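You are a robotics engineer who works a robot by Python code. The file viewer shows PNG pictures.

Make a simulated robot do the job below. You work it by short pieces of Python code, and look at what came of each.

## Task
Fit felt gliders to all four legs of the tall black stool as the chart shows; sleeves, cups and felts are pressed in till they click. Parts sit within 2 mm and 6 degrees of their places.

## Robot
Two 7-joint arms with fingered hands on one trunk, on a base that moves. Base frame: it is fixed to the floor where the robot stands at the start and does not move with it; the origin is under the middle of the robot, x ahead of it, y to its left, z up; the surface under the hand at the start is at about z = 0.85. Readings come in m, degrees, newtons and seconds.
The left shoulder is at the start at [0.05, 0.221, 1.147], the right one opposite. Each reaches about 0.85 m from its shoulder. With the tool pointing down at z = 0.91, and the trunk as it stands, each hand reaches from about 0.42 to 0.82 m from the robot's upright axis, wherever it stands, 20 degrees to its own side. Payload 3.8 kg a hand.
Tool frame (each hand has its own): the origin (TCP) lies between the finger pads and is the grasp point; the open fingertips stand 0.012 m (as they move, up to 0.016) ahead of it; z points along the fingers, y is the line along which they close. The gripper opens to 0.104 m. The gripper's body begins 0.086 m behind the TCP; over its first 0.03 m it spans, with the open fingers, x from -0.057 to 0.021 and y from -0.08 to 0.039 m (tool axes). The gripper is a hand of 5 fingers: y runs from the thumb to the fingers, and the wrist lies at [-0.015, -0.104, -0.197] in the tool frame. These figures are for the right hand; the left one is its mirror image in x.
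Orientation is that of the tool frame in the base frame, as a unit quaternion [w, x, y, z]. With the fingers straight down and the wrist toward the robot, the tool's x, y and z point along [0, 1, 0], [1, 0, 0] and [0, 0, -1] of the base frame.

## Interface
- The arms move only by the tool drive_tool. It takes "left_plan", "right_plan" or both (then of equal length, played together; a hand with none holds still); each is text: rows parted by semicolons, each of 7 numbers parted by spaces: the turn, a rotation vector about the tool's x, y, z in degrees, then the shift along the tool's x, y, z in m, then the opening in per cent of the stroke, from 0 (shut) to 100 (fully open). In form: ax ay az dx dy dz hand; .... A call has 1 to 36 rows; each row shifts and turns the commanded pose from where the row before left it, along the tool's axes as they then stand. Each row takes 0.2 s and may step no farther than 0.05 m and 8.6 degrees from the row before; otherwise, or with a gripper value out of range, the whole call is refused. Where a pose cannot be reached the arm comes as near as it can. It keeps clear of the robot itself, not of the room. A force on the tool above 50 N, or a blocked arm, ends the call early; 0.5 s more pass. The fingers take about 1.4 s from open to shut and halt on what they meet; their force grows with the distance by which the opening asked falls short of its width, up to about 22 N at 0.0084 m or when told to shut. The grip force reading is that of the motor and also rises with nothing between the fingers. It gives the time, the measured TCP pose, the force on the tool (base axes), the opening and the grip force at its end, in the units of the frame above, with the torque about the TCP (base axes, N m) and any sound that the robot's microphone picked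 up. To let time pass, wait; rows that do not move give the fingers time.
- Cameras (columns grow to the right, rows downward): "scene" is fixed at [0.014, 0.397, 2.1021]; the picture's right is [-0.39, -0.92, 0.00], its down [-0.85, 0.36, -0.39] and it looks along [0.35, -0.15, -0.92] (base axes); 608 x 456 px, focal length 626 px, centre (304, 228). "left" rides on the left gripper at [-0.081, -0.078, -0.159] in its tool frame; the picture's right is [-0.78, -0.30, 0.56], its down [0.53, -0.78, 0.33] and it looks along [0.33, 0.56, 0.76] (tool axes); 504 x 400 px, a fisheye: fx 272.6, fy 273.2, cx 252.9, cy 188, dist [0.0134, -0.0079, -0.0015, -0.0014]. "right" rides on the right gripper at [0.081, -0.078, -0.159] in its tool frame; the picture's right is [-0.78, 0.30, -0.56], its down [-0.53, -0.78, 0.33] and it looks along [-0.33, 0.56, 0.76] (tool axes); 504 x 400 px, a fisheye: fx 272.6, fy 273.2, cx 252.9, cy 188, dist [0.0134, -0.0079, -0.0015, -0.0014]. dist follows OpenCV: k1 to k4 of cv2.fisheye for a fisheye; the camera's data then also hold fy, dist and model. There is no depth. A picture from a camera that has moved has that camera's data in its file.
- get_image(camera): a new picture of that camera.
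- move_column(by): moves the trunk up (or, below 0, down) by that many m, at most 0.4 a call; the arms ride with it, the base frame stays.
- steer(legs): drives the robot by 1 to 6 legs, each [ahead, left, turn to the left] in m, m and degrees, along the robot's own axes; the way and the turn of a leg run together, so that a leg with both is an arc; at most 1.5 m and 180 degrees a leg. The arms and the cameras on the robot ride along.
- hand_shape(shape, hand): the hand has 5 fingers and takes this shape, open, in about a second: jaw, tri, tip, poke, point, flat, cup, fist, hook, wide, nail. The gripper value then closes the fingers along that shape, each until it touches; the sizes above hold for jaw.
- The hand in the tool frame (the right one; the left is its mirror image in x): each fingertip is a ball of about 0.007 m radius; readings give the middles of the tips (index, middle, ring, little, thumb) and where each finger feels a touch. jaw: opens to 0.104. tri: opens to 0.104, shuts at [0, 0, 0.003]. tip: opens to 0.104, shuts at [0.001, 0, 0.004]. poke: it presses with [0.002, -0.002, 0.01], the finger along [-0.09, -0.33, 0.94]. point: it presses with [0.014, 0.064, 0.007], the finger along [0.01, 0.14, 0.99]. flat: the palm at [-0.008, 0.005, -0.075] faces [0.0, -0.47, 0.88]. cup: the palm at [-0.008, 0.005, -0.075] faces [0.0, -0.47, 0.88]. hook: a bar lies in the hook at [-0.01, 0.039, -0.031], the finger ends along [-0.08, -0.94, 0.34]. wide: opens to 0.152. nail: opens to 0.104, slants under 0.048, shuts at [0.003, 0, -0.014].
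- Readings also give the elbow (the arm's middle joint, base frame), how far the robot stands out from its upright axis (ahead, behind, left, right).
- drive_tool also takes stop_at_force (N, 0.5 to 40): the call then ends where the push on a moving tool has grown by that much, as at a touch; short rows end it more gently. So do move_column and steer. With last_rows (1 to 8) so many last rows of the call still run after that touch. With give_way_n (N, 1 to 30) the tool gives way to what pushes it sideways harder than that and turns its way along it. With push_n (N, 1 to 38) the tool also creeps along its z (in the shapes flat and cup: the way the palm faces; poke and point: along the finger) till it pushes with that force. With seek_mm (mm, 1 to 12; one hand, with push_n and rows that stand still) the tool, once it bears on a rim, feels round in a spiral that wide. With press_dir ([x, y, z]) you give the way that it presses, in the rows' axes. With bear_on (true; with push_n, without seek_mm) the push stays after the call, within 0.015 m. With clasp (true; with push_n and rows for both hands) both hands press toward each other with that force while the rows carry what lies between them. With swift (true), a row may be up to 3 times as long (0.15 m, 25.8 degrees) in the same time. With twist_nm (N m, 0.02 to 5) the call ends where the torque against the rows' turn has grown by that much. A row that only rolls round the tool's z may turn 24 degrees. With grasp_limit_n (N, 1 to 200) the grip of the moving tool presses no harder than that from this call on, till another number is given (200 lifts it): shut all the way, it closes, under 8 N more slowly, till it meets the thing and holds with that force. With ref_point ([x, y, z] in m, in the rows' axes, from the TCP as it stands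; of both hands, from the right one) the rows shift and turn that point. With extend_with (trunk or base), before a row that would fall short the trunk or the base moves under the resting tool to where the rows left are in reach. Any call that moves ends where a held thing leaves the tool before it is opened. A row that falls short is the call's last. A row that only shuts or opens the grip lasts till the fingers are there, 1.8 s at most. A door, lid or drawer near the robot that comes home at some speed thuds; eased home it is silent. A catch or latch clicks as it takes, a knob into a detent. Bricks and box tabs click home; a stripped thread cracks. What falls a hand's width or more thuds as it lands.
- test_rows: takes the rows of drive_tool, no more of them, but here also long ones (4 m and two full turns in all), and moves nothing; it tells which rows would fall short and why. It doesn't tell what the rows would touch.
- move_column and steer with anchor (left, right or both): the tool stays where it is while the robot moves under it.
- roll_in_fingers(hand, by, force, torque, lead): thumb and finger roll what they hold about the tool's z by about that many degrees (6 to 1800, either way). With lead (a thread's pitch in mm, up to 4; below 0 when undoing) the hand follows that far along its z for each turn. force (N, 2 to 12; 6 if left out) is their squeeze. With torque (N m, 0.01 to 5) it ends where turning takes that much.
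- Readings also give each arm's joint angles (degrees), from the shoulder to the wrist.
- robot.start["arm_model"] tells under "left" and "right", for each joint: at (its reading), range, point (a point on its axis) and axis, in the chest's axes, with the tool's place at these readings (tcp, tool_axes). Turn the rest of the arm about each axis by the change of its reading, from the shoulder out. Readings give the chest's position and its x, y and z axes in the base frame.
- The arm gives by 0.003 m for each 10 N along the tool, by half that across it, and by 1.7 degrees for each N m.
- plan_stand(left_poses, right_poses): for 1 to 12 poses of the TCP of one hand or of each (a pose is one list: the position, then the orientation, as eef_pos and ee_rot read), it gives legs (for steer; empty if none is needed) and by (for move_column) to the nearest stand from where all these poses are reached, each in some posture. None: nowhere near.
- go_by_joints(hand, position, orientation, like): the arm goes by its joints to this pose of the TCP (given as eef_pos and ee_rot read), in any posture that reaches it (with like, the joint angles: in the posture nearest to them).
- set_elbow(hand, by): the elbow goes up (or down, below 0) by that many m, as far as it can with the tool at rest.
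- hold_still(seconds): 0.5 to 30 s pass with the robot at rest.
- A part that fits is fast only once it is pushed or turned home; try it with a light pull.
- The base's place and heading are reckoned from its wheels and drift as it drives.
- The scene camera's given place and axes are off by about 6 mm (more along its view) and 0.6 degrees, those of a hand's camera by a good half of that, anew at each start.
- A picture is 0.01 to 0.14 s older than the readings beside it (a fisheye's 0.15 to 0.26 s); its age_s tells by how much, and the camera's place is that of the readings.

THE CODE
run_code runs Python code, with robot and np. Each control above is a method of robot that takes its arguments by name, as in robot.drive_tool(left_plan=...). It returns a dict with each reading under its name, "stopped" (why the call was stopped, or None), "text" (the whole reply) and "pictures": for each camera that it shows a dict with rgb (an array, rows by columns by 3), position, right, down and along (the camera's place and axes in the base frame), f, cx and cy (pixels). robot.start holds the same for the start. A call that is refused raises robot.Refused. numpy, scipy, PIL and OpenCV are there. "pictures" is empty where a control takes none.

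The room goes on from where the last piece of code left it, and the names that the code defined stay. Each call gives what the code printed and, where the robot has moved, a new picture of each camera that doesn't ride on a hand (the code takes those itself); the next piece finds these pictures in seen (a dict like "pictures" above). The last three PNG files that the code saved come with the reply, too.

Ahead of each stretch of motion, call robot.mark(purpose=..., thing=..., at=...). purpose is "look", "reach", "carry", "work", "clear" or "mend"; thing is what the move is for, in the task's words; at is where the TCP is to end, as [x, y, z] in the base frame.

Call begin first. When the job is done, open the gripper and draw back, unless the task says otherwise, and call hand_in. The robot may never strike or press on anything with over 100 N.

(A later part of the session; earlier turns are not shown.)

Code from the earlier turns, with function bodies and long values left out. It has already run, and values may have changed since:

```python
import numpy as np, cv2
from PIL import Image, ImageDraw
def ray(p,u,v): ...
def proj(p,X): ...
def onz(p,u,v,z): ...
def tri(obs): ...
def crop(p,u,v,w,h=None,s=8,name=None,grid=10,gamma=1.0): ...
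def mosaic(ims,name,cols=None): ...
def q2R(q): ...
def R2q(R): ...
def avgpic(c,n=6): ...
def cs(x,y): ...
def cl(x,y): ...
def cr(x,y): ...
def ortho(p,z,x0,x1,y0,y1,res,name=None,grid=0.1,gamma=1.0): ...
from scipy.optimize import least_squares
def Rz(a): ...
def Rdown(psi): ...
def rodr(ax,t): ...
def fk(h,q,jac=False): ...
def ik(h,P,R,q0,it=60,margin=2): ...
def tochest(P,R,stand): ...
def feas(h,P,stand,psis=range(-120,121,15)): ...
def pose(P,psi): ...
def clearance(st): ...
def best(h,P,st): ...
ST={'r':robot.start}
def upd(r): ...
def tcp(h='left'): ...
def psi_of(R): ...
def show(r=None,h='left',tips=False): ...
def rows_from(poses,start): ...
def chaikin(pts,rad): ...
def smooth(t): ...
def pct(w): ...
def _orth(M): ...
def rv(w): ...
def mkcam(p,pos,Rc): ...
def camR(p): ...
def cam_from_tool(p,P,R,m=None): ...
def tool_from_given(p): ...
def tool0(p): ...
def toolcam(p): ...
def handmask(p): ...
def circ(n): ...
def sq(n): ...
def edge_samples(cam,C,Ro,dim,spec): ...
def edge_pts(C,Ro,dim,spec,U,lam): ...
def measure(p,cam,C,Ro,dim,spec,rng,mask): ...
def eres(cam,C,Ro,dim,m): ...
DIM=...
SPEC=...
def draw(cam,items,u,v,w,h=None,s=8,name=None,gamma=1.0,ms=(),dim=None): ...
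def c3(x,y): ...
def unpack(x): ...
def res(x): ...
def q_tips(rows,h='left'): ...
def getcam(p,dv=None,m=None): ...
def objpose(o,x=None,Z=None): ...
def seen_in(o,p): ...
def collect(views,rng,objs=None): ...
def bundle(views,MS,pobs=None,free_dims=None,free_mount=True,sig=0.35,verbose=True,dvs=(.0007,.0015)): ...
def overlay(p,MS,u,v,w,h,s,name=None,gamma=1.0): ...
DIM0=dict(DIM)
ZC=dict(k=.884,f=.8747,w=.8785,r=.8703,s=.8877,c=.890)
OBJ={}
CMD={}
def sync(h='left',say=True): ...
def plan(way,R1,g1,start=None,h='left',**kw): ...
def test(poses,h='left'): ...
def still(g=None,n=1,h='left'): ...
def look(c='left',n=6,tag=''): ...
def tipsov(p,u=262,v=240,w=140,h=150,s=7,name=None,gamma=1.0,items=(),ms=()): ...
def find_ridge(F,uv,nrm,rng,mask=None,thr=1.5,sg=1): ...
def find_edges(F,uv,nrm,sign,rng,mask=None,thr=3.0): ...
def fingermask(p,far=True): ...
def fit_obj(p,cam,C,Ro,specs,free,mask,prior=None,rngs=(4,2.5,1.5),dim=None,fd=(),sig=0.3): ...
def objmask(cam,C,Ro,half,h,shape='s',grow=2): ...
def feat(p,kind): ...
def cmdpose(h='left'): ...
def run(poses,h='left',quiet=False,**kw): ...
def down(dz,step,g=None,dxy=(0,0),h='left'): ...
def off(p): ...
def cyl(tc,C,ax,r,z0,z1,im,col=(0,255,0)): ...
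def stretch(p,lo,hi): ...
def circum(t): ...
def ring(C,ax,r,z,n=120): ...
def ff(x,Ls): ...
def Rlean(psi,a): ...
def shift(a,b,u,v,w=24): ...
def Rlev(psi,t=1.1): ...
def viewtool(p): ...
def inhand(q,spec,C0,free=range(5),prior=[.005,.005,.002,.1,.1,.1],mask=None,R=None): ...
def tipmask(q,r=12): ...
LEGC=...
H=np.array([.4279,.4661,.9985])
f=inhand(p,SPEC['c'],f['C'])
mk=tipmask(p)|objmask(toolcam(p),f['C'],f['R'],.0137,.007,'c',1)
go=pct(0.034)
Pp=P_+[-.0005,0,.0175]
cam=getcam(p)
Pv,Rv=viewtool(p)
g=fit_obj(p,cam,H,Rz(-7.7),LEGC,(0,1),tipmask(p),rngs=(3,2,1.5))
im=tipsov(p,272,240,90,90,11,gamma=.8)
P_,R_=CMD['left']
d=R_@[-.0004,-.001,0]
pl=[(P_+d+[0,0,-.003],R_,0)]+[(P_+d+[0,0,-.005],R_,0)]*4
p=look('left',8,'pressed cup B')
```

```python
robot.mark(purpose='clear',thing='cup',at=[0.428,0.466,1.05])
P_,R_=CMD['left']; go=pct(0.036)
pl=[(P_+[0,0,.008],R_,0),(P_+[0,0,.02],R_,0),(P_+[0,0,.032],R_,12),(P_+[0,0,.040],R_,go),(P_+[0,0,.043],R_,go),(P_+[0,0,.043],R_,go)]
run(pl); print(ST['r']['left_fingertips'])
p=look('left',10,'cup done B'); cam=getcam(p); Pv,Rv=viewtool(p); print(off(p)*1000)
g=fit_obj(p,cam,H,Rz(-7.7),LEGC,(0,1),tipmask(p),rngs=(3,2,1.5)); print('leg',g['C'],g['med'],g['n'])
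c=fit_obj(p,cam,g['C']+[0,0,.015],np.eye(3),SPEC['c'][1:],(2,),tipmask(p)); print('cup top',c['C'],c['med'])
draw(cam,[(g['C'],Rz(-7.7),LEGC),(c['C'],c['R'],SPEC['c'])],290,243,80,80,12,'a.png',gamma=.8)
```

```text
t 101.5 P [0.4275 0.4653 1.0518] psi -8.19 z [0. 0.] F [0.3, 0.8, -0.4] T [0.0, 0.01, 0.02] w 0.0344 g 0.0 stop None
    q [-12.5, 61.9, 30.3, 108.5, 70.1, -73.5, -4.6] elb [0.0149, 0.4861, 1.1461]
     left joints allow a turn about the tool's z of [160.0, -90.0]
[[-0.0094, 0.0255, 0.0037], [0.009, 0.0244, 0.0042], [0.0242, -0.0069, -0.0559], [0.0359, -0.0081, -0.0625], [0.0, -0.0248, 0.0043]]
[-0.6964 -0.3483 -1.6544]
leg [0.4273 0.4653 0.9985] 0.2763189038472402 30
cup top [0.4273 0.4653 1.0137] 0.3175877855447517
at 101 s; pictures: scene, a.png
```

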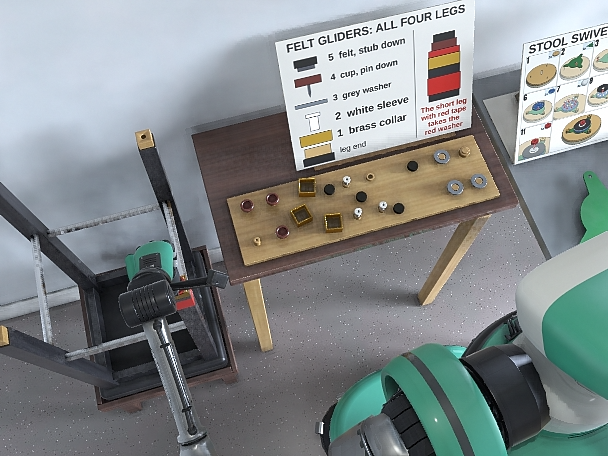

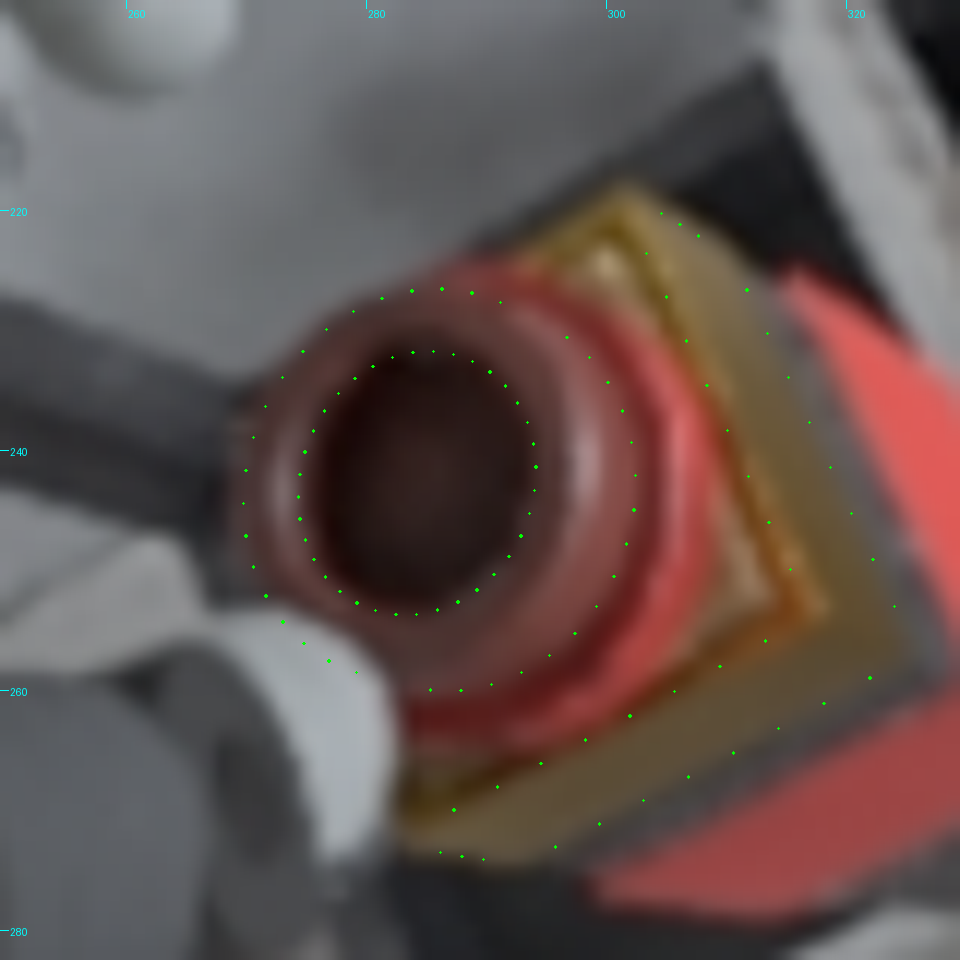

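```python
C=objpose(OBJ['f4'])[0]
robot.mark(purpose='reach',thing='felt',at=[C[0],C[1],0.875])
tg=np.array([C[0],C[1],0.8775]); Rn=Rlev(-20,0.5)
pl=plan([[0.47,0.25,1.055],[C[0],C[1]+.0,0.97],tg],Rn,pct(0.037),rad=[0.12,0.06],turn=(0,0.8)); pl+=[pl[-1]]
t=test(pl); print(len(pl),t)
if t.startswith('every'):
    run(pl); print(ST['r']['left_fingertips'])
    p=look('left',8,'at f4'); cam=getcam(p); Pv,Rv=viewtool(p); print(off(p)*1000)
    g=fit_obj(p,cam,C,np.eye(3),SPEC['f'],(0,1),fingermask(p),rngs=(4,2,1.5)); print(g['C'],g['med'],g['n'],'in tool',Rv.T@(g['C']-Pv)*1000)
    im=tipsov(p,262,238,90,100,10,'a.png',items=[(Rv.T@(g['C']-Pv),Rv.T,SPEC['f'])],gamma=.6)
```

```text
19 every row is in reach
t 105.5 P [ 0.5332 -0.0998  0.8779] psi -20.11 z [ 0.0095 -0.0031] F [0.6, 0.7, -0.3] T [-0.02, -0.03, -0.01] w 0.0372 g 0.1 stop None
    q [44.8, 2.4, -59.3, 72.6, 14.8, -64.1, 38.2] elb [0.2305, 0.2071, 1.0697]
     left joints allow a turn about the tool's z of [80.0, -50.0]
[[-0.0094, 0.0255, 0.0037], [0.0095, 0.0255, 0.0042], [0.0251, -0.0062, -0.0551], [0.0359, -0.0081, -0.0625], [-0.0006, -0.0266, 0.003]]
[ 1.4629 -1.0581 -0.72  ]
[ 0.5326 -0.0994  0.8737] 0.15007536558320606 32 in tool [ 0.1953 -0.2987  3.0407]
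at 106 s; pictures: scene, a.png
```

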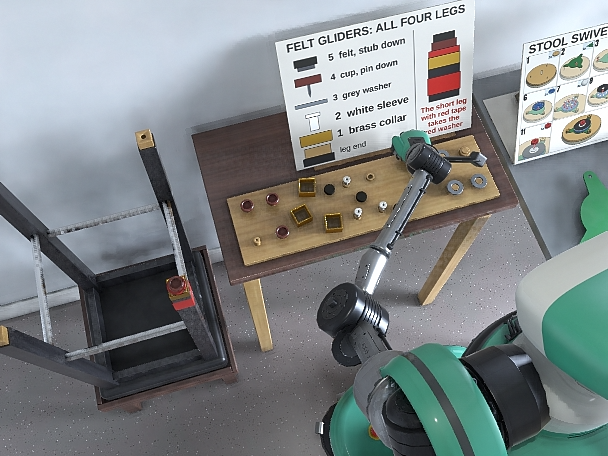

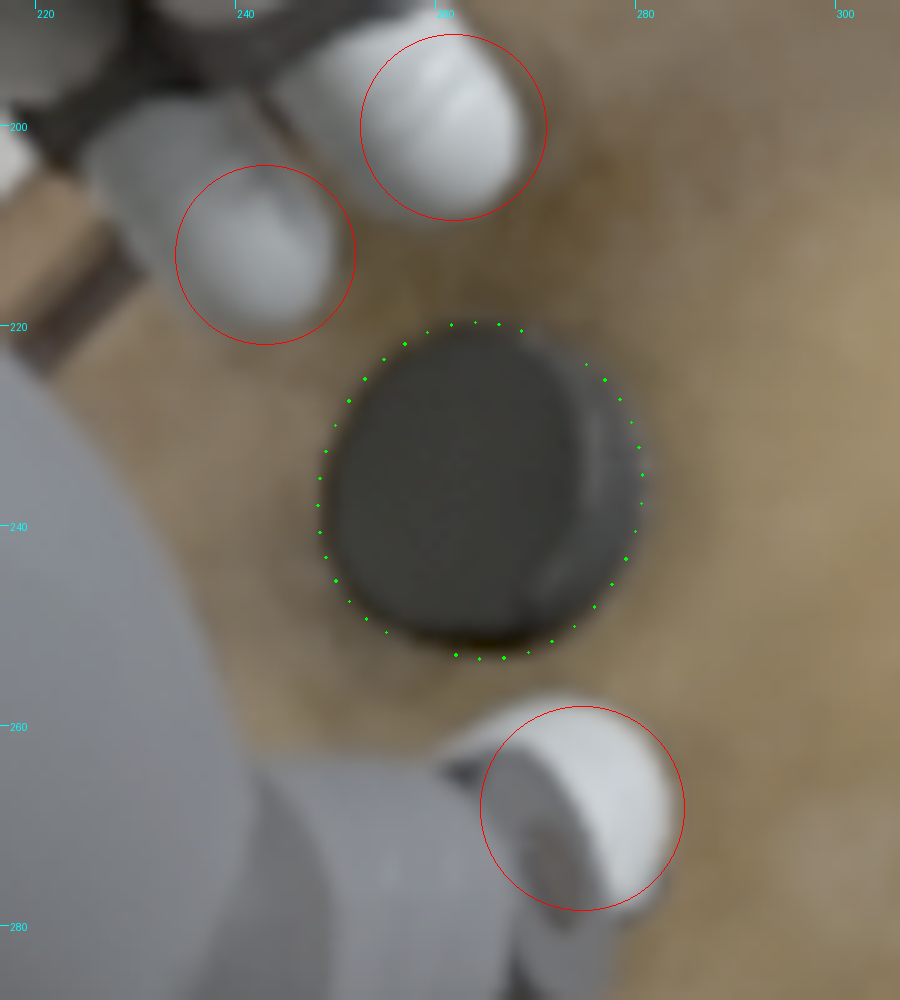

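```python
pl=down(0.003,0.003); pl+=[(pl[0][0],pl[0][1],0)]
run(pl,grasp_limit_n=10); print(ST['r']['left_fingertips'])
OBJ['f4']['to']=p['id']
p=look('left',8,'grip f4'); f=inhand(p,SPEC['f'],[0,0,0]); print(f['C']*1000,np.degrees(f['x'][3:5]),f['med'],f['n'])
tipsov(p,262,238,80,80,11,'a.png',items=[(f['C'],f['R'],SPEC['f'])],gamma=.6)
```

```text
t 107.0 P [ 0.5326 -0.0986  0.8751] psi -20.11 z [ 0.0106 -0.0048] F [-0.1, -0.5, 0.5] T [0.02, 0.0, -0.01] w 0.0179 g 10.4 stop None
    q [44.7, 2.5, -59.3, 72.4, 14.8, -63.7, 38.2] elb [0.2305, 0.2071, 1.0697]
     left_touch [[-0.0066, 0.0111, 0.0041], [0.0071, 0.0104, 0.0042], None, None, [-0.0006, -0.0114, 0.0028]]
     left joints allow a turn about the tool's z of [80.0, -50.0]
[[-0.0094, 0.0148, 0.0034], [0.0101, 0.0149, 0.0038], [0.0243, -0.0067, -0.0568], [0.0362, -0.008, -0.0645], [0.0, -0.0173, 0.0024]]
[ 0.8804 -1.2986  0.0026] [-0.4767  1.1128] 0.09255004697868123 13
at 107 s; pictures: scene, a.png
```

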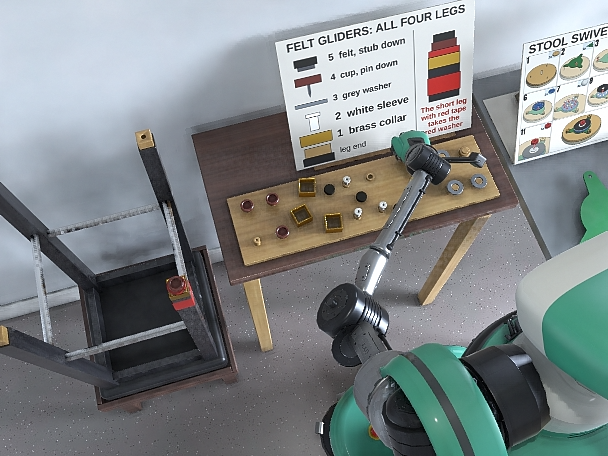

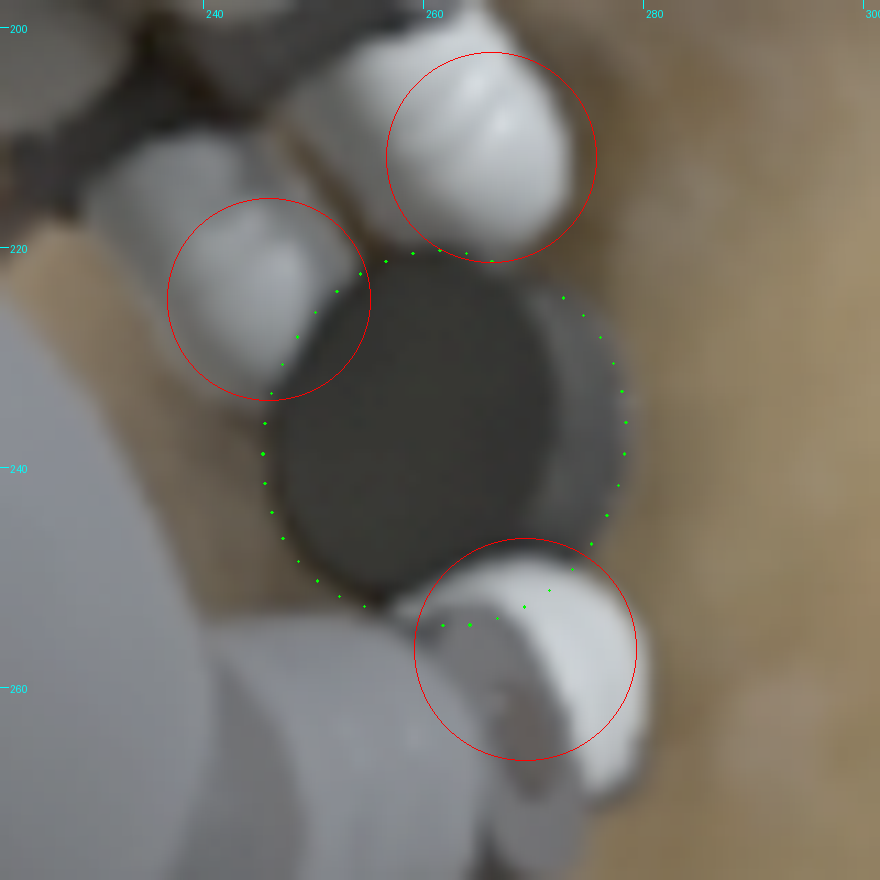

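```python
robot.mark(purpose='carry',thing='felt',at=[0.4285,0.466,1.023])
ff_=f; P_,Rn=CMD['left']
tg=H-Rn@[.0005,0,0.01]+[.0006,0,0]; tg[2]=1.038
pl=plan([[P_[0],P_[1],0.98],[0.445,0.36,1.08],[tg[0],tg[1],1.08],tg],Rn,0,rad=[0.07,0.05,0.035]); pl+=[pl[-1]]*2
t=test(pl); print(len(pl),t)
if t.startswith('every'):
    run(pl); print(ST['r']['left_fingertips'])
    p=look('left',12,'felt over B'); cam=getcam(p); Pv,Rv=viewtool(p); print(off(p)*1000); G,_=circum(p['tips'][[0,1,4]]); print('G',G*1000,Pv+Rv@G)
    f=inhand(p,SPEC['f'],ff_['C'],prior=[.003,.003,.001,.03,.03,.1]); print(f['C']*1000,np.degrees(f['x'][3:5]),f['med'],f['n'],Pv+Rv@f['C'])
    mk=tipmask(p)|objmask(toolcam(p),f['C'],f['R'],.012,.008,'c',1)
    g=fit_obj(p,cam,H,Rz(-7.7),LEGC,(0,1),mk,rngs=(3,2,1.5)); print('leg',g['C'],g['med'],g['n'])
    draw(cam,[(Pv+Rv@f['C'],Rv@f['R'],SPEC['f']),(g['C'],Rz(-7.7),LEGC),(g['C']+[0,0,.0152],np.eye(3),SPEC['c'])],280,240,100,90,11,'a.png',gamma=.6)
```

```text
21 every row is in reach
t 111.3 P [0.4275 0.4666 1.0356] psi -20.11 z [ 0.0118 -0.0064] F [-0.3, -0.1, -1.2] T [0.04, -0.02, -0.03] w 0.0169 g 10.3 stop None
    q [-11.7, 62.1, 28.2, 103.1, 78.8, -72.0, -21.1] elb [0.0165, 0.4897, 1.1459]
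     left_mean force [0.13, -0.07, -0.27]
     left_touch [[-0.006, 0.0108, 0.0039], [0.007, 0.0102, 0.0042], None, None, [-0.0001, -0.0112, 0.0023]]
     right_mean force [0.01, 0.08, 0.2]
     left joints allow a turn about the tool's z of [150.0, -110.0]
[[-0.0094, 0.0148, 0.0034], [0.0088, 0.0144, 0.0045], [0.0249, -0.0049, -0.065], [0.0375, -0.0057, -0.0715], [0.0, -0.0173, 0.0024]]
[-1.1529  1.0845 -2.8893]
G [-0.6221 -0.0559  3.4333] [0.4269 0.4662 1.0317]
[1.45   1.4612 0.0323] [ 0.0111 -0.4685] 0.17854604991991246 11 [0.429  0.4676 1.0351]
leg [0.4276 0.4664 0.9985] 0.3344495894215665 27
at 111 s; pictures: scene, a.png
```

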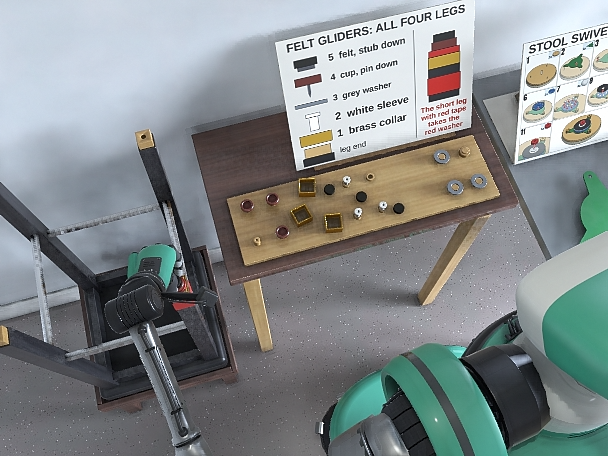

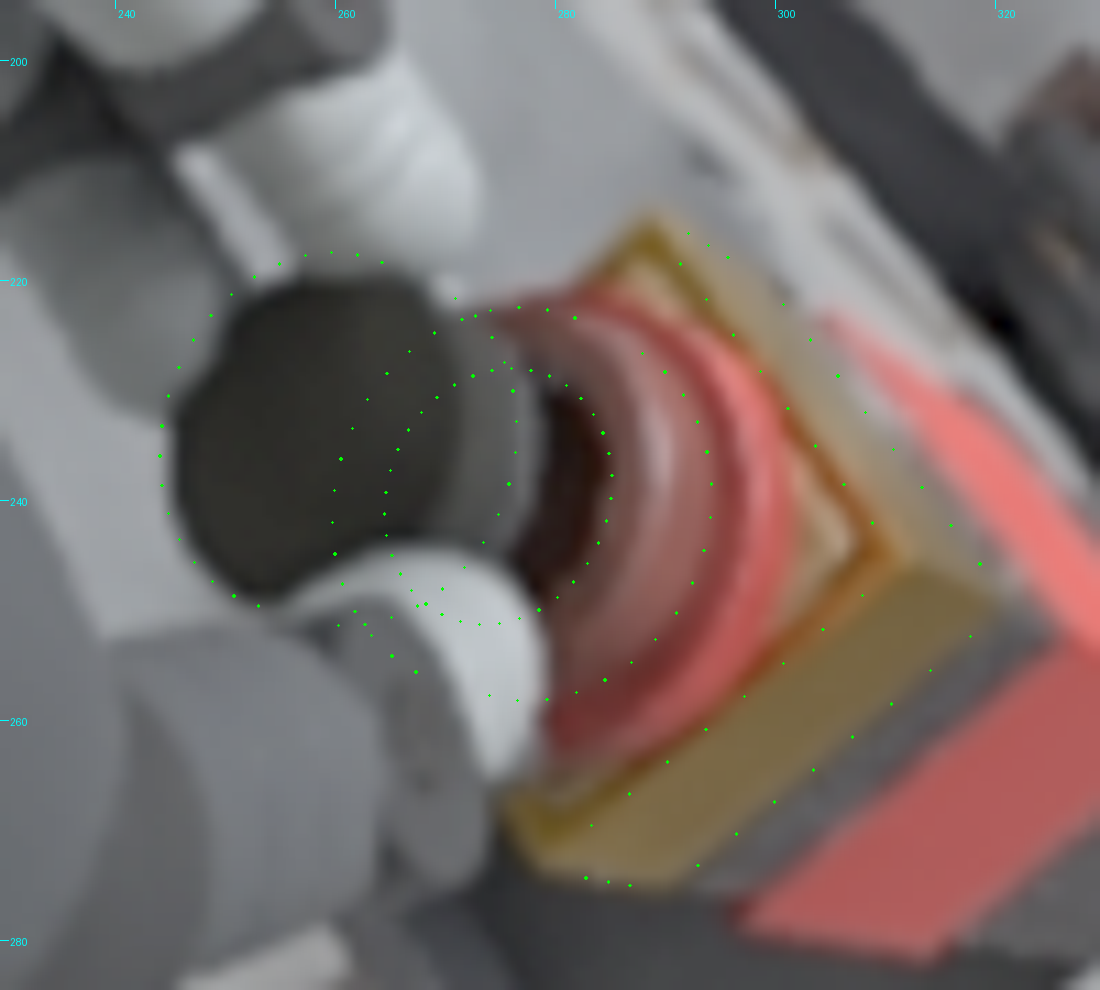

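```python
robot.mark(purpose='work',thing='felt',at=[0.4285,0.4655,1.023])
DIM['fh']=DIM0['fh']=.0072
FIN=[('c','fr',None,'fh','rgb',0)]
run(down(0.019,0.003,dxy=(0.0003,-0.0003)),stop_at_force=4.5); print(ST['r']['left_fingertips'])
p=look('left',10,'felt in B'); cam=getcam(p); Pv,Rv=viewtool(p); print(off(p)*1000)
f=inhand(p,FIN,[0.0003,-.0003,0],prior=[.002,.002,.001,.03,.03,.1]); print(f['C']*1000,np.degrees(f['x'][3:5]),f['med'],f['n'],Pv+Rv@f['C'])
mk=tipmask(p)|objmask(toolcam(p),f['C'],f['R'],.012,.008,'c',1)
g=fit_obj(p,cam,H,Rz(-7.7),LEGC,(0,1),mk,rngs=(3,2,1.5)); print('leg',g['C'],g['med'],g['n'])
draw(cam,[(Pv+Rv@f['C'],Rv@f['R'],FIN),(g['C'],Rz(-7.7),LEGC)],272,240,100,90,11,'a.png',gamma=.6)
```

```text
t 113.4 P [0.4292 0.4651 1.024 ] psi -20.20 z [ 0.0151 -0.0041] F [0.4, 0.7, 2.0] T [0.04, -0.03, 0.02] w 0.0178 g 10.4 stop stopped in row 7 (left hand): the force on the tool changed by as much as was asked; the commanded pose now lies on the row's line, as far along as the tool got
    q [-11.7, 61.3, 26.9, 102.7, 77.9, -70.5, -21.8] elb [0.0133, 0.4849, 1.1419]
     left_touch [[-0.0056, 0.0093, 0.0037], [0.006, 0.0101, 0.005], None, None, [0.0004, -0.012, 0.0033]]
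     left joints allow a turn about the tool's z of [150.0, -110.0]
     stopped in row 7 (left hand) the force on the tool changed by as much as was asked; the commanded pose now lies on the row's line, as far along as the tool got
   sync d [0.37 0.07 4.77] [0.01 0.02 0.01]
   cmd [0.4289 0.4654 1.0238]
[[-0.0074, 0.0139, 0.0038], [0.0088, 0.0145, 0.0035], [0.0249, -0.0049, -0.065], [0.0375, -0.0057, -0.0715], [-0.001, -0.0176, 0.0024]]
[-0.1559  0.0166 -0.0696]
[ 0.4094 -0.3821 -0.3098] [-0.0349  0.4628] 0.16870499814316564 16 [0.4285 0.466  1.024 ]
leg [0.4279 0.4661 0.9985] 0.1353803389657452 22
at 113 s; pictures: scene, a.png
```

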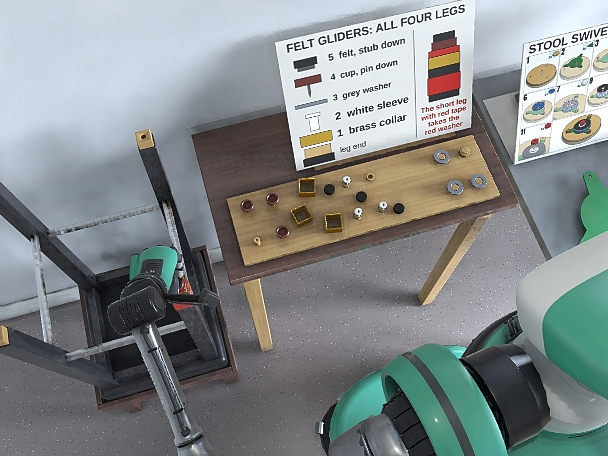

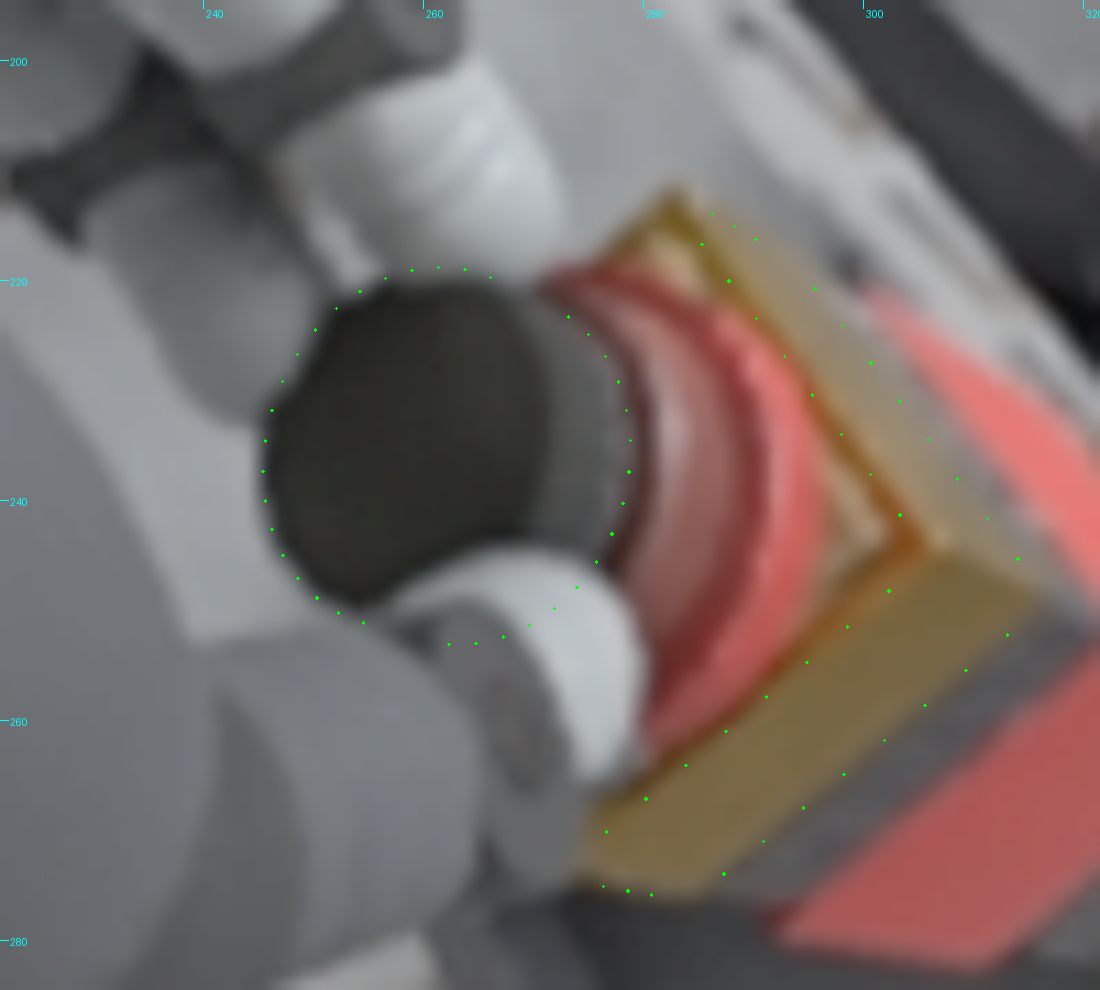

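```python
def repress(lift,gopen,d=(0,0),gp=0.003):
    P_,R_=CMD['left']; go=pct(gopen); d=np.array([d[0],d[1],0.]); Rn=Rdown(psi_of(R_)); Pp=P_+d+[0,0,lift]
    pl=[(P_+[0,0,.0007],R_,go),(P_+[0,0,.25*lift],R_,go),(P_+d*.5+[0,0,.7*lift],Rn,go),(Pp,Rn,go*.7),(Pp+[0,0,.0005],Rn,pct(gp)),(Pp,Rn,pct(gp))]
    return run(pl,grasp_limit_n=200)
def press(gap,force=20,n=4):
    P_,R_=CMD['left']; g=ST['g_left']
    return run([(P_+[0,0,-gap*.6],R_,g)]+[(P_+[0,0,-gap],R_,g)]*n,push_n=force)
repress(0.016,0.030,d=(-.0005,0)); print(ST['r']['left_fingertips'])
if ST['r']['left_width']<0.006:
    r=press(0.004); print(ST['r']['left_fingertips'])
p=look('left',8,'pressed felt B'); print(off(p)*1000)
tipsov(p,272,240,90,90,11,'a.png',gamma=.7)
```

```text
t 116.8 P [0.4276 0.4652 1.0389] psi -20.04 z [-0.0011  0.0016] F [1.1, 0.2, 0.7] T [0.0, -0.01, -0.05] w 0.0041 g 0.1 stop None
    q [-10.8, 63.0, 27.4, 103.2, 78.7, -72.6, -20.2] elb [0.0185, 0.4863, 1.1494]
     left joints allow a turn about the tool's z of [150.0, -110.0]
[[-0.008, 0.0087, 0.0036], [0.0091, 0.0063, 0.0028], [0.0253, -0.0062, -0.0568], [0.0357, -0.0074, -0.0633], [0.0008, -0.0062, 0.0022]]
t 118.3 P [0.4292 0.465  1.0315] psi -19.95 z [0.0177 0.0026] F [1.1, 2.0, 19.7] T [-0.05, -0.11, 0.02] w 0.0047 g 0.0 stop None
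    q [-11.1, 61.9, 27.0, 103.0, 77.8, -70.9, -21.0] elb [0.018, 0.4871, 1.144]
     left_mean force [1.2, 0.52, 18.83]
     left_touch [[-0.0052, 0.0078, 0.0105], [0.0107, 0.005, 0.0111], None, None, [0.0007, -0.0112, 0.0105]]
     right_mean force [-0.1, 0.53, 0.02]
     left joints allow a turn about the tool's z of [150.0, -110.0]
     heard snap
   sync d [ -0.35  -0.45 -15.4 ] [-0.03 -0.09 -0.01]
   cmd [0.4281 0.465  1.0204]
[[-0.0076, 0.0075, 0.0033], [0.0073, 0.0083, 0.0031], [0.0249, -0.0071, -0.0563], [0.0366, -0.0079, -0.062], [-0.0004, -0.0105, 0.0023]]
[ 0.8687  0.1091 10.3225]
at 118 s; pictures: scene, a.png
```

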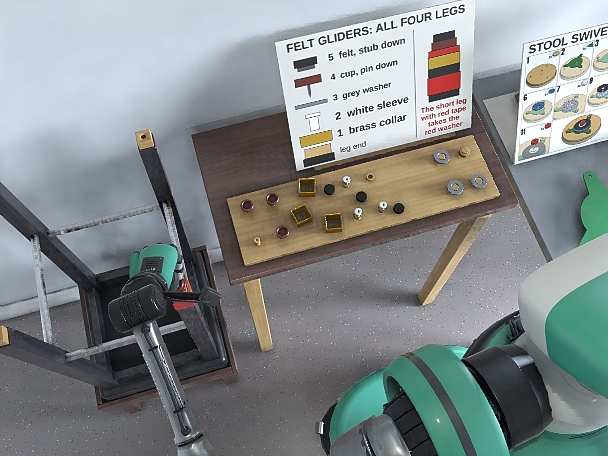

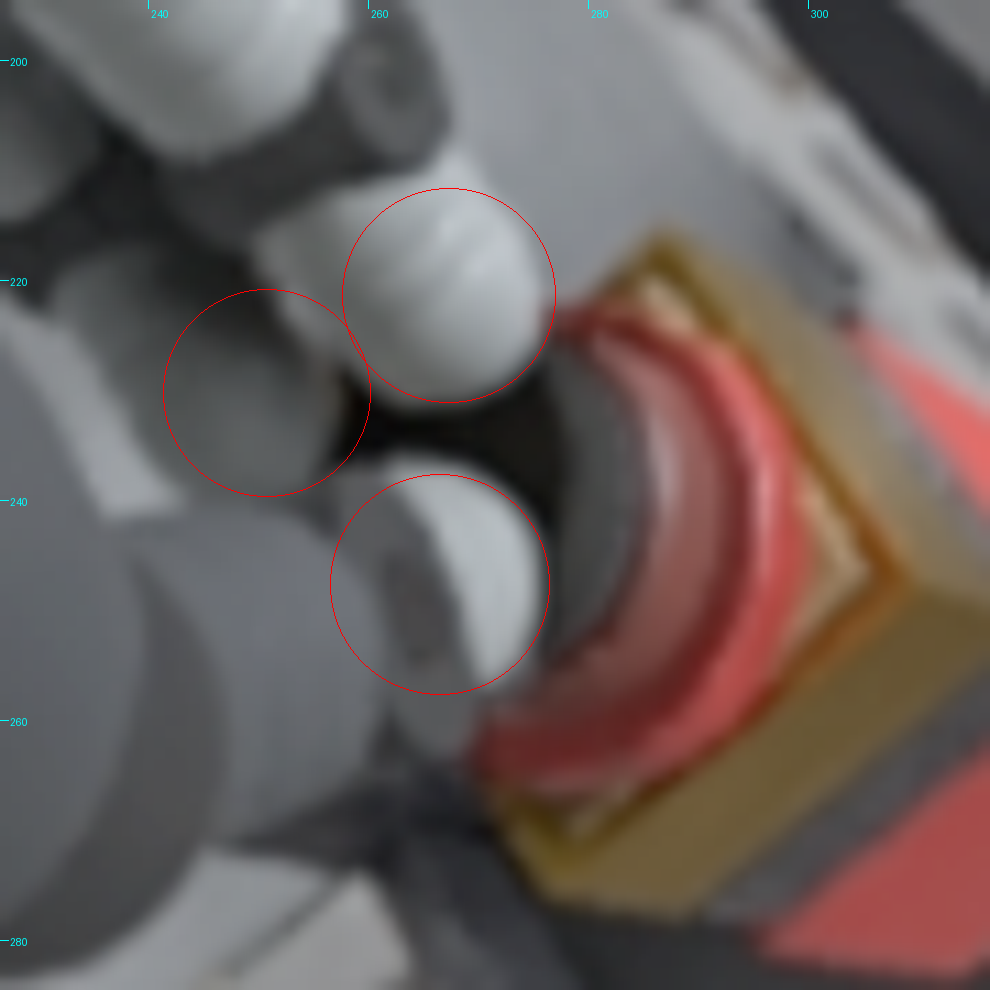

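```python
robot.mark(purpose='clear',thing='felt',at=[0.428,0.465,1.085])
P_,R_=CMD['left']; g=ST['g_left']
pl=[(P_+[0,0,.008],R_,g),(P_+[0,0,.02],R_,g)]; pl+=plan([[P_[0],P_[1],1.085]],Rdown(-15),pct(0.052),start=pl[-1][:2],g0=g,v=0.02); pl+=[pl[-1]]
run(pl)
p=look('left',10,'B done'); cam=getcam(p); print(off(p)*1000)
g=fit_obj(p,cam,H,Rz(-7.7),LEGC,(0,1),tipmask(p),rngs=(3,2,1.5)); print('leg',g['C'],g['med'],g['n'])
c=fit_obj(p,cam,g['C']+[0,0,.023],np.eye(3),FIN,(2,),tipmask(p)); print('felt top',c['C'],c['med'])
s=look('scene',6,'B done')
mosaic([draw(cam,[(g['C'],Rz(-7.7),LEGC),(c['C'],c['R'],FIN)],310,250,70,70,11,gamma=.7),crop(s,178,288,40,s=19,gamma=.8)],'a.png')
A_=np.array([*OBJ['A']['x'][:2],0]); B_=H*[1,1,0]; e=A_-B_; print(np.linalg.norm(e),np.degrees(np.arctan2(e[1],e[0])))
LEG={'A':A_,'B':B_,'C':B_+Rz(90)@e,'D':A_+Rz(90)@e}; print(LEG)
CH=np.array(ST['r']['chest position']); CR=np.array(ST['r']['chest axes']).T; qnow=ST['r']['left_joint angles']
def reachq(P,psi,st,q0=(20,35,-30,80,35,-60,10)):
    p_,r_=tochest(P,Rdown(psi),st); q,e=ik('left',p_,r_,q0); el=Rz(st[2])@(CR@fk('left',q)[2][3]+CH)+[st[0],st[1],0]
    return e<1e-3,q.round(0),el.round(2)
for st in [(0.11,0.08,0),(0.145,0.22,-15)]:
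    print(st,Rz(st[2])@[.019,.221,0]+[st[0],st[1],0])
    for k,P,psis in [('A',LEG['A']+[0,0,1.05],(-7,10)),('C',LEG['C']+[0,0,1.05],(-7,30,83)),('D',LEG['D']+[0,0,1.06],(-7,30,83)),('D',LEG['D']+[0,0,.99],(-7,30,83))]+[(k,np.r_[OBJ[k]['x'][:2],.865],(-70,-45,-20)) for k in ('w1','w2','w3')]:
        print('  ',k,[(s_,reachq(P,s_,st)[0],reachq(P,s_,st)[1][[1,3]].tolist()) for s_ in psis])
```

```text
t 120.2 P [0.4287 0.4639 1.0848] psi -14.86 z [-0.0028  0.0004] F [-0.4, -0.3, -0.3] T [0.01, 0.01, -0.01] w 0.0489 g 0.1 stop None
    q [-9.0, 65.5, 30.7, 105.7, 77.8, -76.7, -11.6] elb [0.0227, 0.4927, 1.1635]
     left joints allow a turn about the tool's z of [90.0, -100.0]
[-0.1429 -0.8269 -0.8748]
leg [0.4287 0.4678 0.9985] 0.18251970672236797 27
felt top [0.4287 0.4678 1.0213] 0.7286440764450731
0.3300201704704051 -7.154938668421469
{'A': array([0.7554, 0.425 , 0.    ]), 'B': array([0.4279, 0.4661, 0.    ]), 'C': array([0.469 , 0.7936, 0.    ]), 'D': array([0.7965, 0.7524, 0.    ])}
(0.11, 0.08, 0) [0.129 0.301 0.   ]
   A [(-7, np.True_, [36.0, 68.0]), (10, np.True_, [34.0, 73.0])]
   C [(-7, np.True_, [77.0, 57.0]), (30, np.True_, [67.0, 80.0]), (83, np.True_, [74.0, 84.0])]
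   D [(-7, np.False_, [43.0, 24.0]), (30, np.False_, [40.0, 24.0]), (83, np.False_, [34.0, 24.0])]
   D [(-7, np.False_, [42.0, 24.0]), (30, np.False_, [40.0, 24.0]), (83, np.False_, [33.0, 24.0])]
   w1 [(-70, np.True_, [-14.0, 61.0]), (-45, np.True_, [-15.0, 67.0]), (-20, np.True_, [-21.0, 63.0])]
   w2 [(-70, np.True_, [-7.0, 82.0]), (-45, np.True_, [-10.0, 85.0]), (-20, np.True_, [-16.0, 80.0])]
   w3 [(-70, np.True_, [-17.0, 69.0]), (-45, np.True_, [-20.0, 71.0]), (-20, np.False_, [-21.0, 67.0])]
(0.145, 0.22, -15) [0.2206 0.4286 0.    ]
   A [(-7, np.True_, [50.0, 103.0]), (10, np.True_, [45.0, 104.0])]
   C [(-7, np.True_, [36.0, 106.0]), (30, np.True_, [32.0, 121.0]), (83, np.True_, [41.0, 124.0])]
   D [(-7, np.True_, [66.0, 48.0]), (30, np.True_, [67.0, 64.0]), (83, np.True_, [49.0, 47.0])]
   D [(-7, np.True_, [63.0, 45.0]), (30, np.True_, [64.0, 62.0]), (83, np.True_, [46.0, 44.0])]
   w1 [(-70, np.False_, [-21.0, 39.0]), (-45, np.False_, [-21.0, 46.0]), (-20, np.False_, [-21.0, 48.0])]
   w2 [(-70, np.True_, [-20.0, 61.0]), (-45, np.True_, [-21.0, 59.0]), (-20, np.False_, [-21.0, 59.0])]
   w3 [(-70, np.False_, [-21.0, 49.0]), (-45, np.False_, [-21.0, 52.0]), (-20, np.False_, [-21.0, 53.0])]
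at 120 s; pictures: scene, a.png
```

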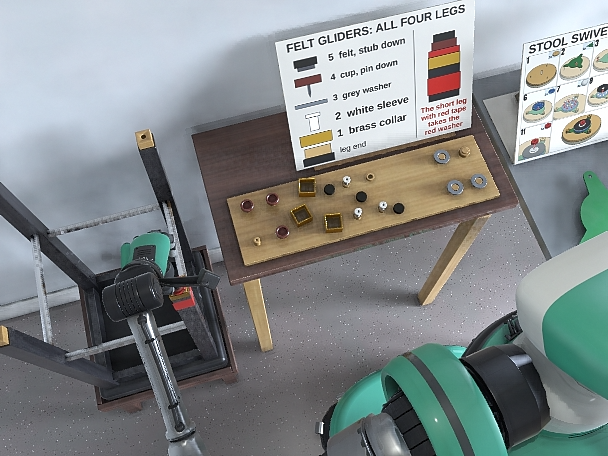

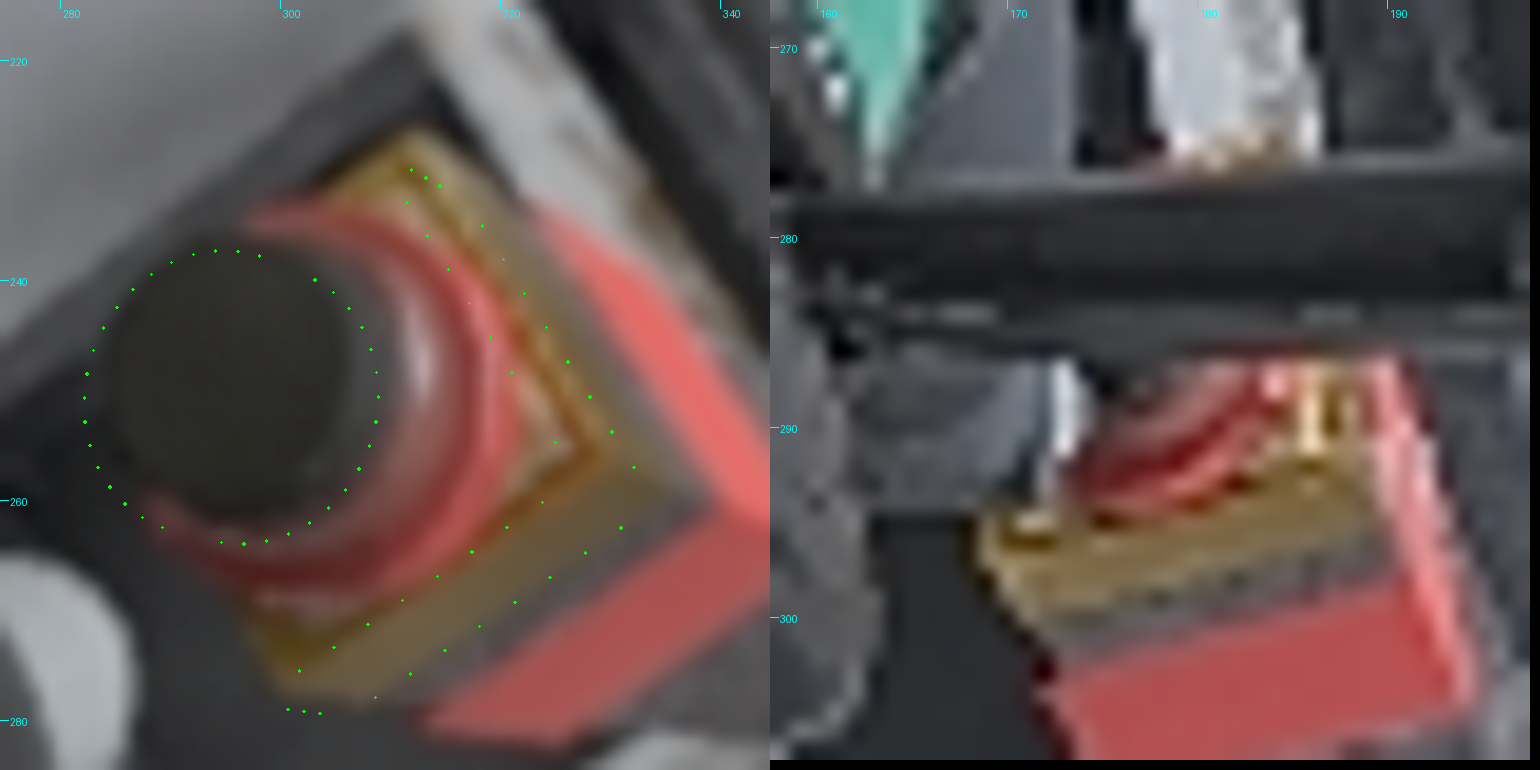

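```python
robot.mark(purpose='reach',thing='brass collar',at=[0.5748,0.1395,0.882])
r=upd(robot.steer(legs=[[0.108,0.062,-4.0]])); show(); print(r['robot x, y, heading'],r['chest position'],r['stands out'],r['right_eef_pos'])
ST['stand']=1; sync(); print(CMD['left'][0],psi_of(CMD['left'][1]))
p=look('left',10,'S1 arrive')
Image.fromarray(p['rgb']).resize((1512,1200),Image.BICUBIC).save('a.png')
```

```text
t 121.8 P [0.5672 0.4926 1.0868] psi -18.96 z [0.0016 0.0012] F [-0.3, -0.9, 0.5] T [0.0, -0.03, 0.01] w 0.0494 g 0.0 stop None
    q [-9.1, 65.5, 30.7, 105.7, 77.8, -76.8, -11.6] elb [0.1681, 0.5497, 1.1603]
[0.1118, 0.0585, -4.0] [0.088, 0.0604, 1.2736] [0.494, 0.386, 0.554, 0.564] [0.4028, -0.4428, 1.2002]
   sync d [142.5   28.24   0.37] [-0.    0.   -4.04]
[0.5706 0.4932 1.0854] -19.03899370187282
at 122 s; pictures: scene, a.png
```

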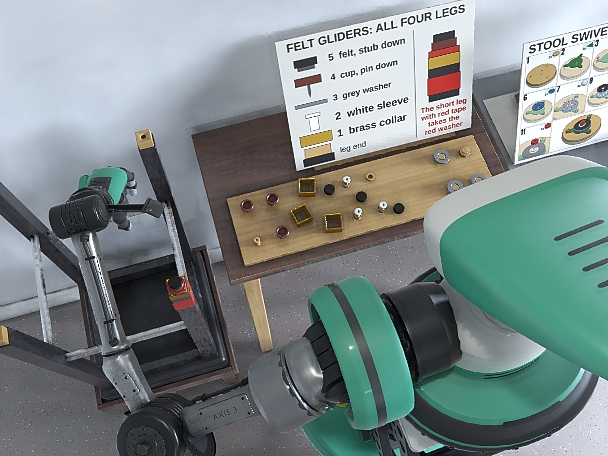

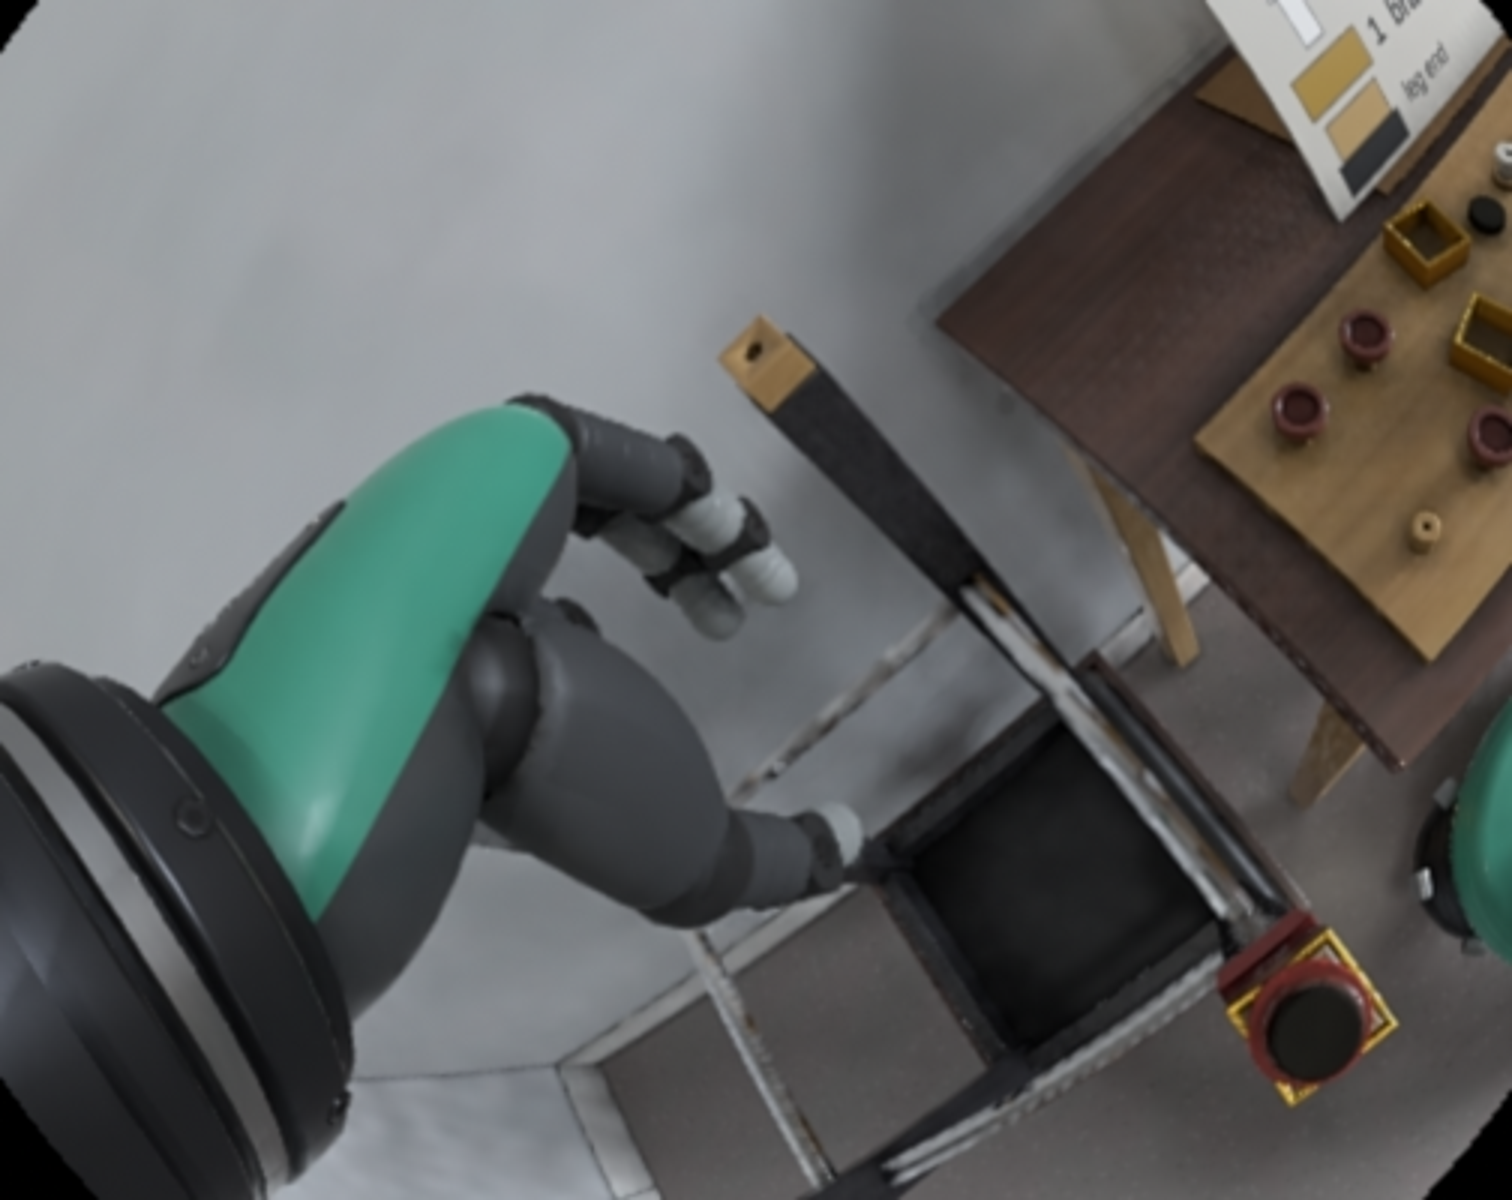

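```python
lib10=r'''
def viewtool(p):
    if 'T0' not in p: p['T0']=tool0(p)
    P,R=p['T0']; dv=p.get('dv',np.zeros(6)); return P+dv[:3],rv(dv[3:])@R
def off(p): return viewtool(p)[0]-p['cmd'][0]
def locate(p,rngs=(6,3,1.5),sp=.002,sr=.003,objs=None,sz=.0015,srz=None):
    """pose of this view against the fixed map"""
    p['dv']=np.zeros(6); pr=np.array([sp,sp,sz,sr,sr,srz or sr])
    for rng in rngs:
        MS=collect([p],rng,objs)
        if not MS: print('nothing seen'); return MS
        def f(d):
            cam=getcam(p,d); return np.r_[np.concatenate([eres(cam,*objpose(OBJ[m['o']]),DIM,m)/.3 for m in MS]),3*d/pr]
        def rho(z):
            out=np.array([np.log1p(z),1/(1+z),-1/(1+z)**2]); out[:,-6:]=[z[-6:],np.ones(6),np.zeros(6)]; return out
        so=least_squares(f,p['dv'],loss=rho,x_scale=[.001]*3+[.003]*3); p['dv']=so.x
    print('   locate dv',(so.x[:3]*1000).round(2),np.degrees(so.x[3:]).round(2),'med px %.2f'%(np.median(np.abs(so.fun[:-6]))*.3),sorted({m['o'] for m in MS}))
    return MS
def shift_map(p):
    """take the in-plane part of this view's correction as the base's drift, and move the map by it"""
    P=p['T0'][0]; d=p['dv']; Rm=Rz(-np.degrees(d[5]))
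    tf=lambda X:(Rm@(np.r_[X[:2],0]-np.r_[P[:2]+d[:2],0]))[:2]+P[:2]
    for o in OBJ.values(): o['x']=np.r_[tf(o['x']),o['x'][2]-d[5]]
    for k in LEG: LEG[k]=np.r_[tf(LEG[k]),LEG[k][2]]
    ST['yaw']=ST.get('yaw',-7.15)-np.degrees(d[5]); d[0]=d[1]=d[5]=0
'''
open('lib10.py','w').write(lib10); exec(lib10)
for k in ('Bk','B'): OBJ[k]['to']=0
LEG['B'][2]=.9985
for k in 'ACD': LEG[k][2]=1.002
ZC['t']=1.001
MS=locate(p,rngs=(8,5,3,1.5),sp=.01,srz=.015); a=overlay(p,MS,370,125,270,160,5)
C=objpose(OBJ['k2'])[0]-p['dv'][:3]*[1,1,0]; yaw=np.degrees(OBJ['k2']['x'][2]); print(C,yaw)
robot.mark(purpose='reach',thing='brass collar',at=[C[0],C[1],0.882])
pl=plan([[0.54,0.25,1.06],[C[0],C[1],0.98],[C[0],C[1],0.912]],Rdown(yaw),pct(0.049),rad=[0.08,0.04],turn=(0,.8)); pl+=[pl[-1]]*2
t=test(pl); print(len(pl),t)
if t.startswith('every'):
    run(pl)
    p=look('left',8,'over k2'); MS=locate(p,rngs=(7,4,2,1.5),sp=.01,srz=.015); print(off(p)*1000)
    overlay(p,MS,330,220,340,330,4,'b.png')
a.save('a.png')
```

```text
locate dv [ 2.74  1.97 -2.41] [0.09 0.03 0.25] med px 0.20 ['A', 'c1', 'c2', 'c4', 'f1', 'k1', 'k2']
[0.5155 0.1755 0.8827] 4.439532296486032
14 every row is in reach
t 124.7 P [0.516  0.1745 0.9148] psi 4.46 z [0.0028 0.0001] F [0.2, -0.4, -0.2] T [0.01, -0.02, -0.03] w 0.0494 g 0.1 stop None
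    q [19.1, 44.9, -46.5, 128.4, 9.9, -85.9, 65.2] elb [0.2437, 0.4645, 1.0667]
     left_mean force [-0.17, 0.18, -0.14]
     right_mean force [0.0, -0.05, -0.37]
     left joints allow a turn about the tool's z of [240.0, -40.0]
   locate dv [-1.06  1.1  -1.78] [-0.    0.07  0.13] med px 0.32 ['f1', 'f2', 'k1', 'k2', 'k3', 'sl1', 'sl3']
[-1.1416  0.4884 -0.0535]
at 125 s; pictures: scene, b.png, a.png
```

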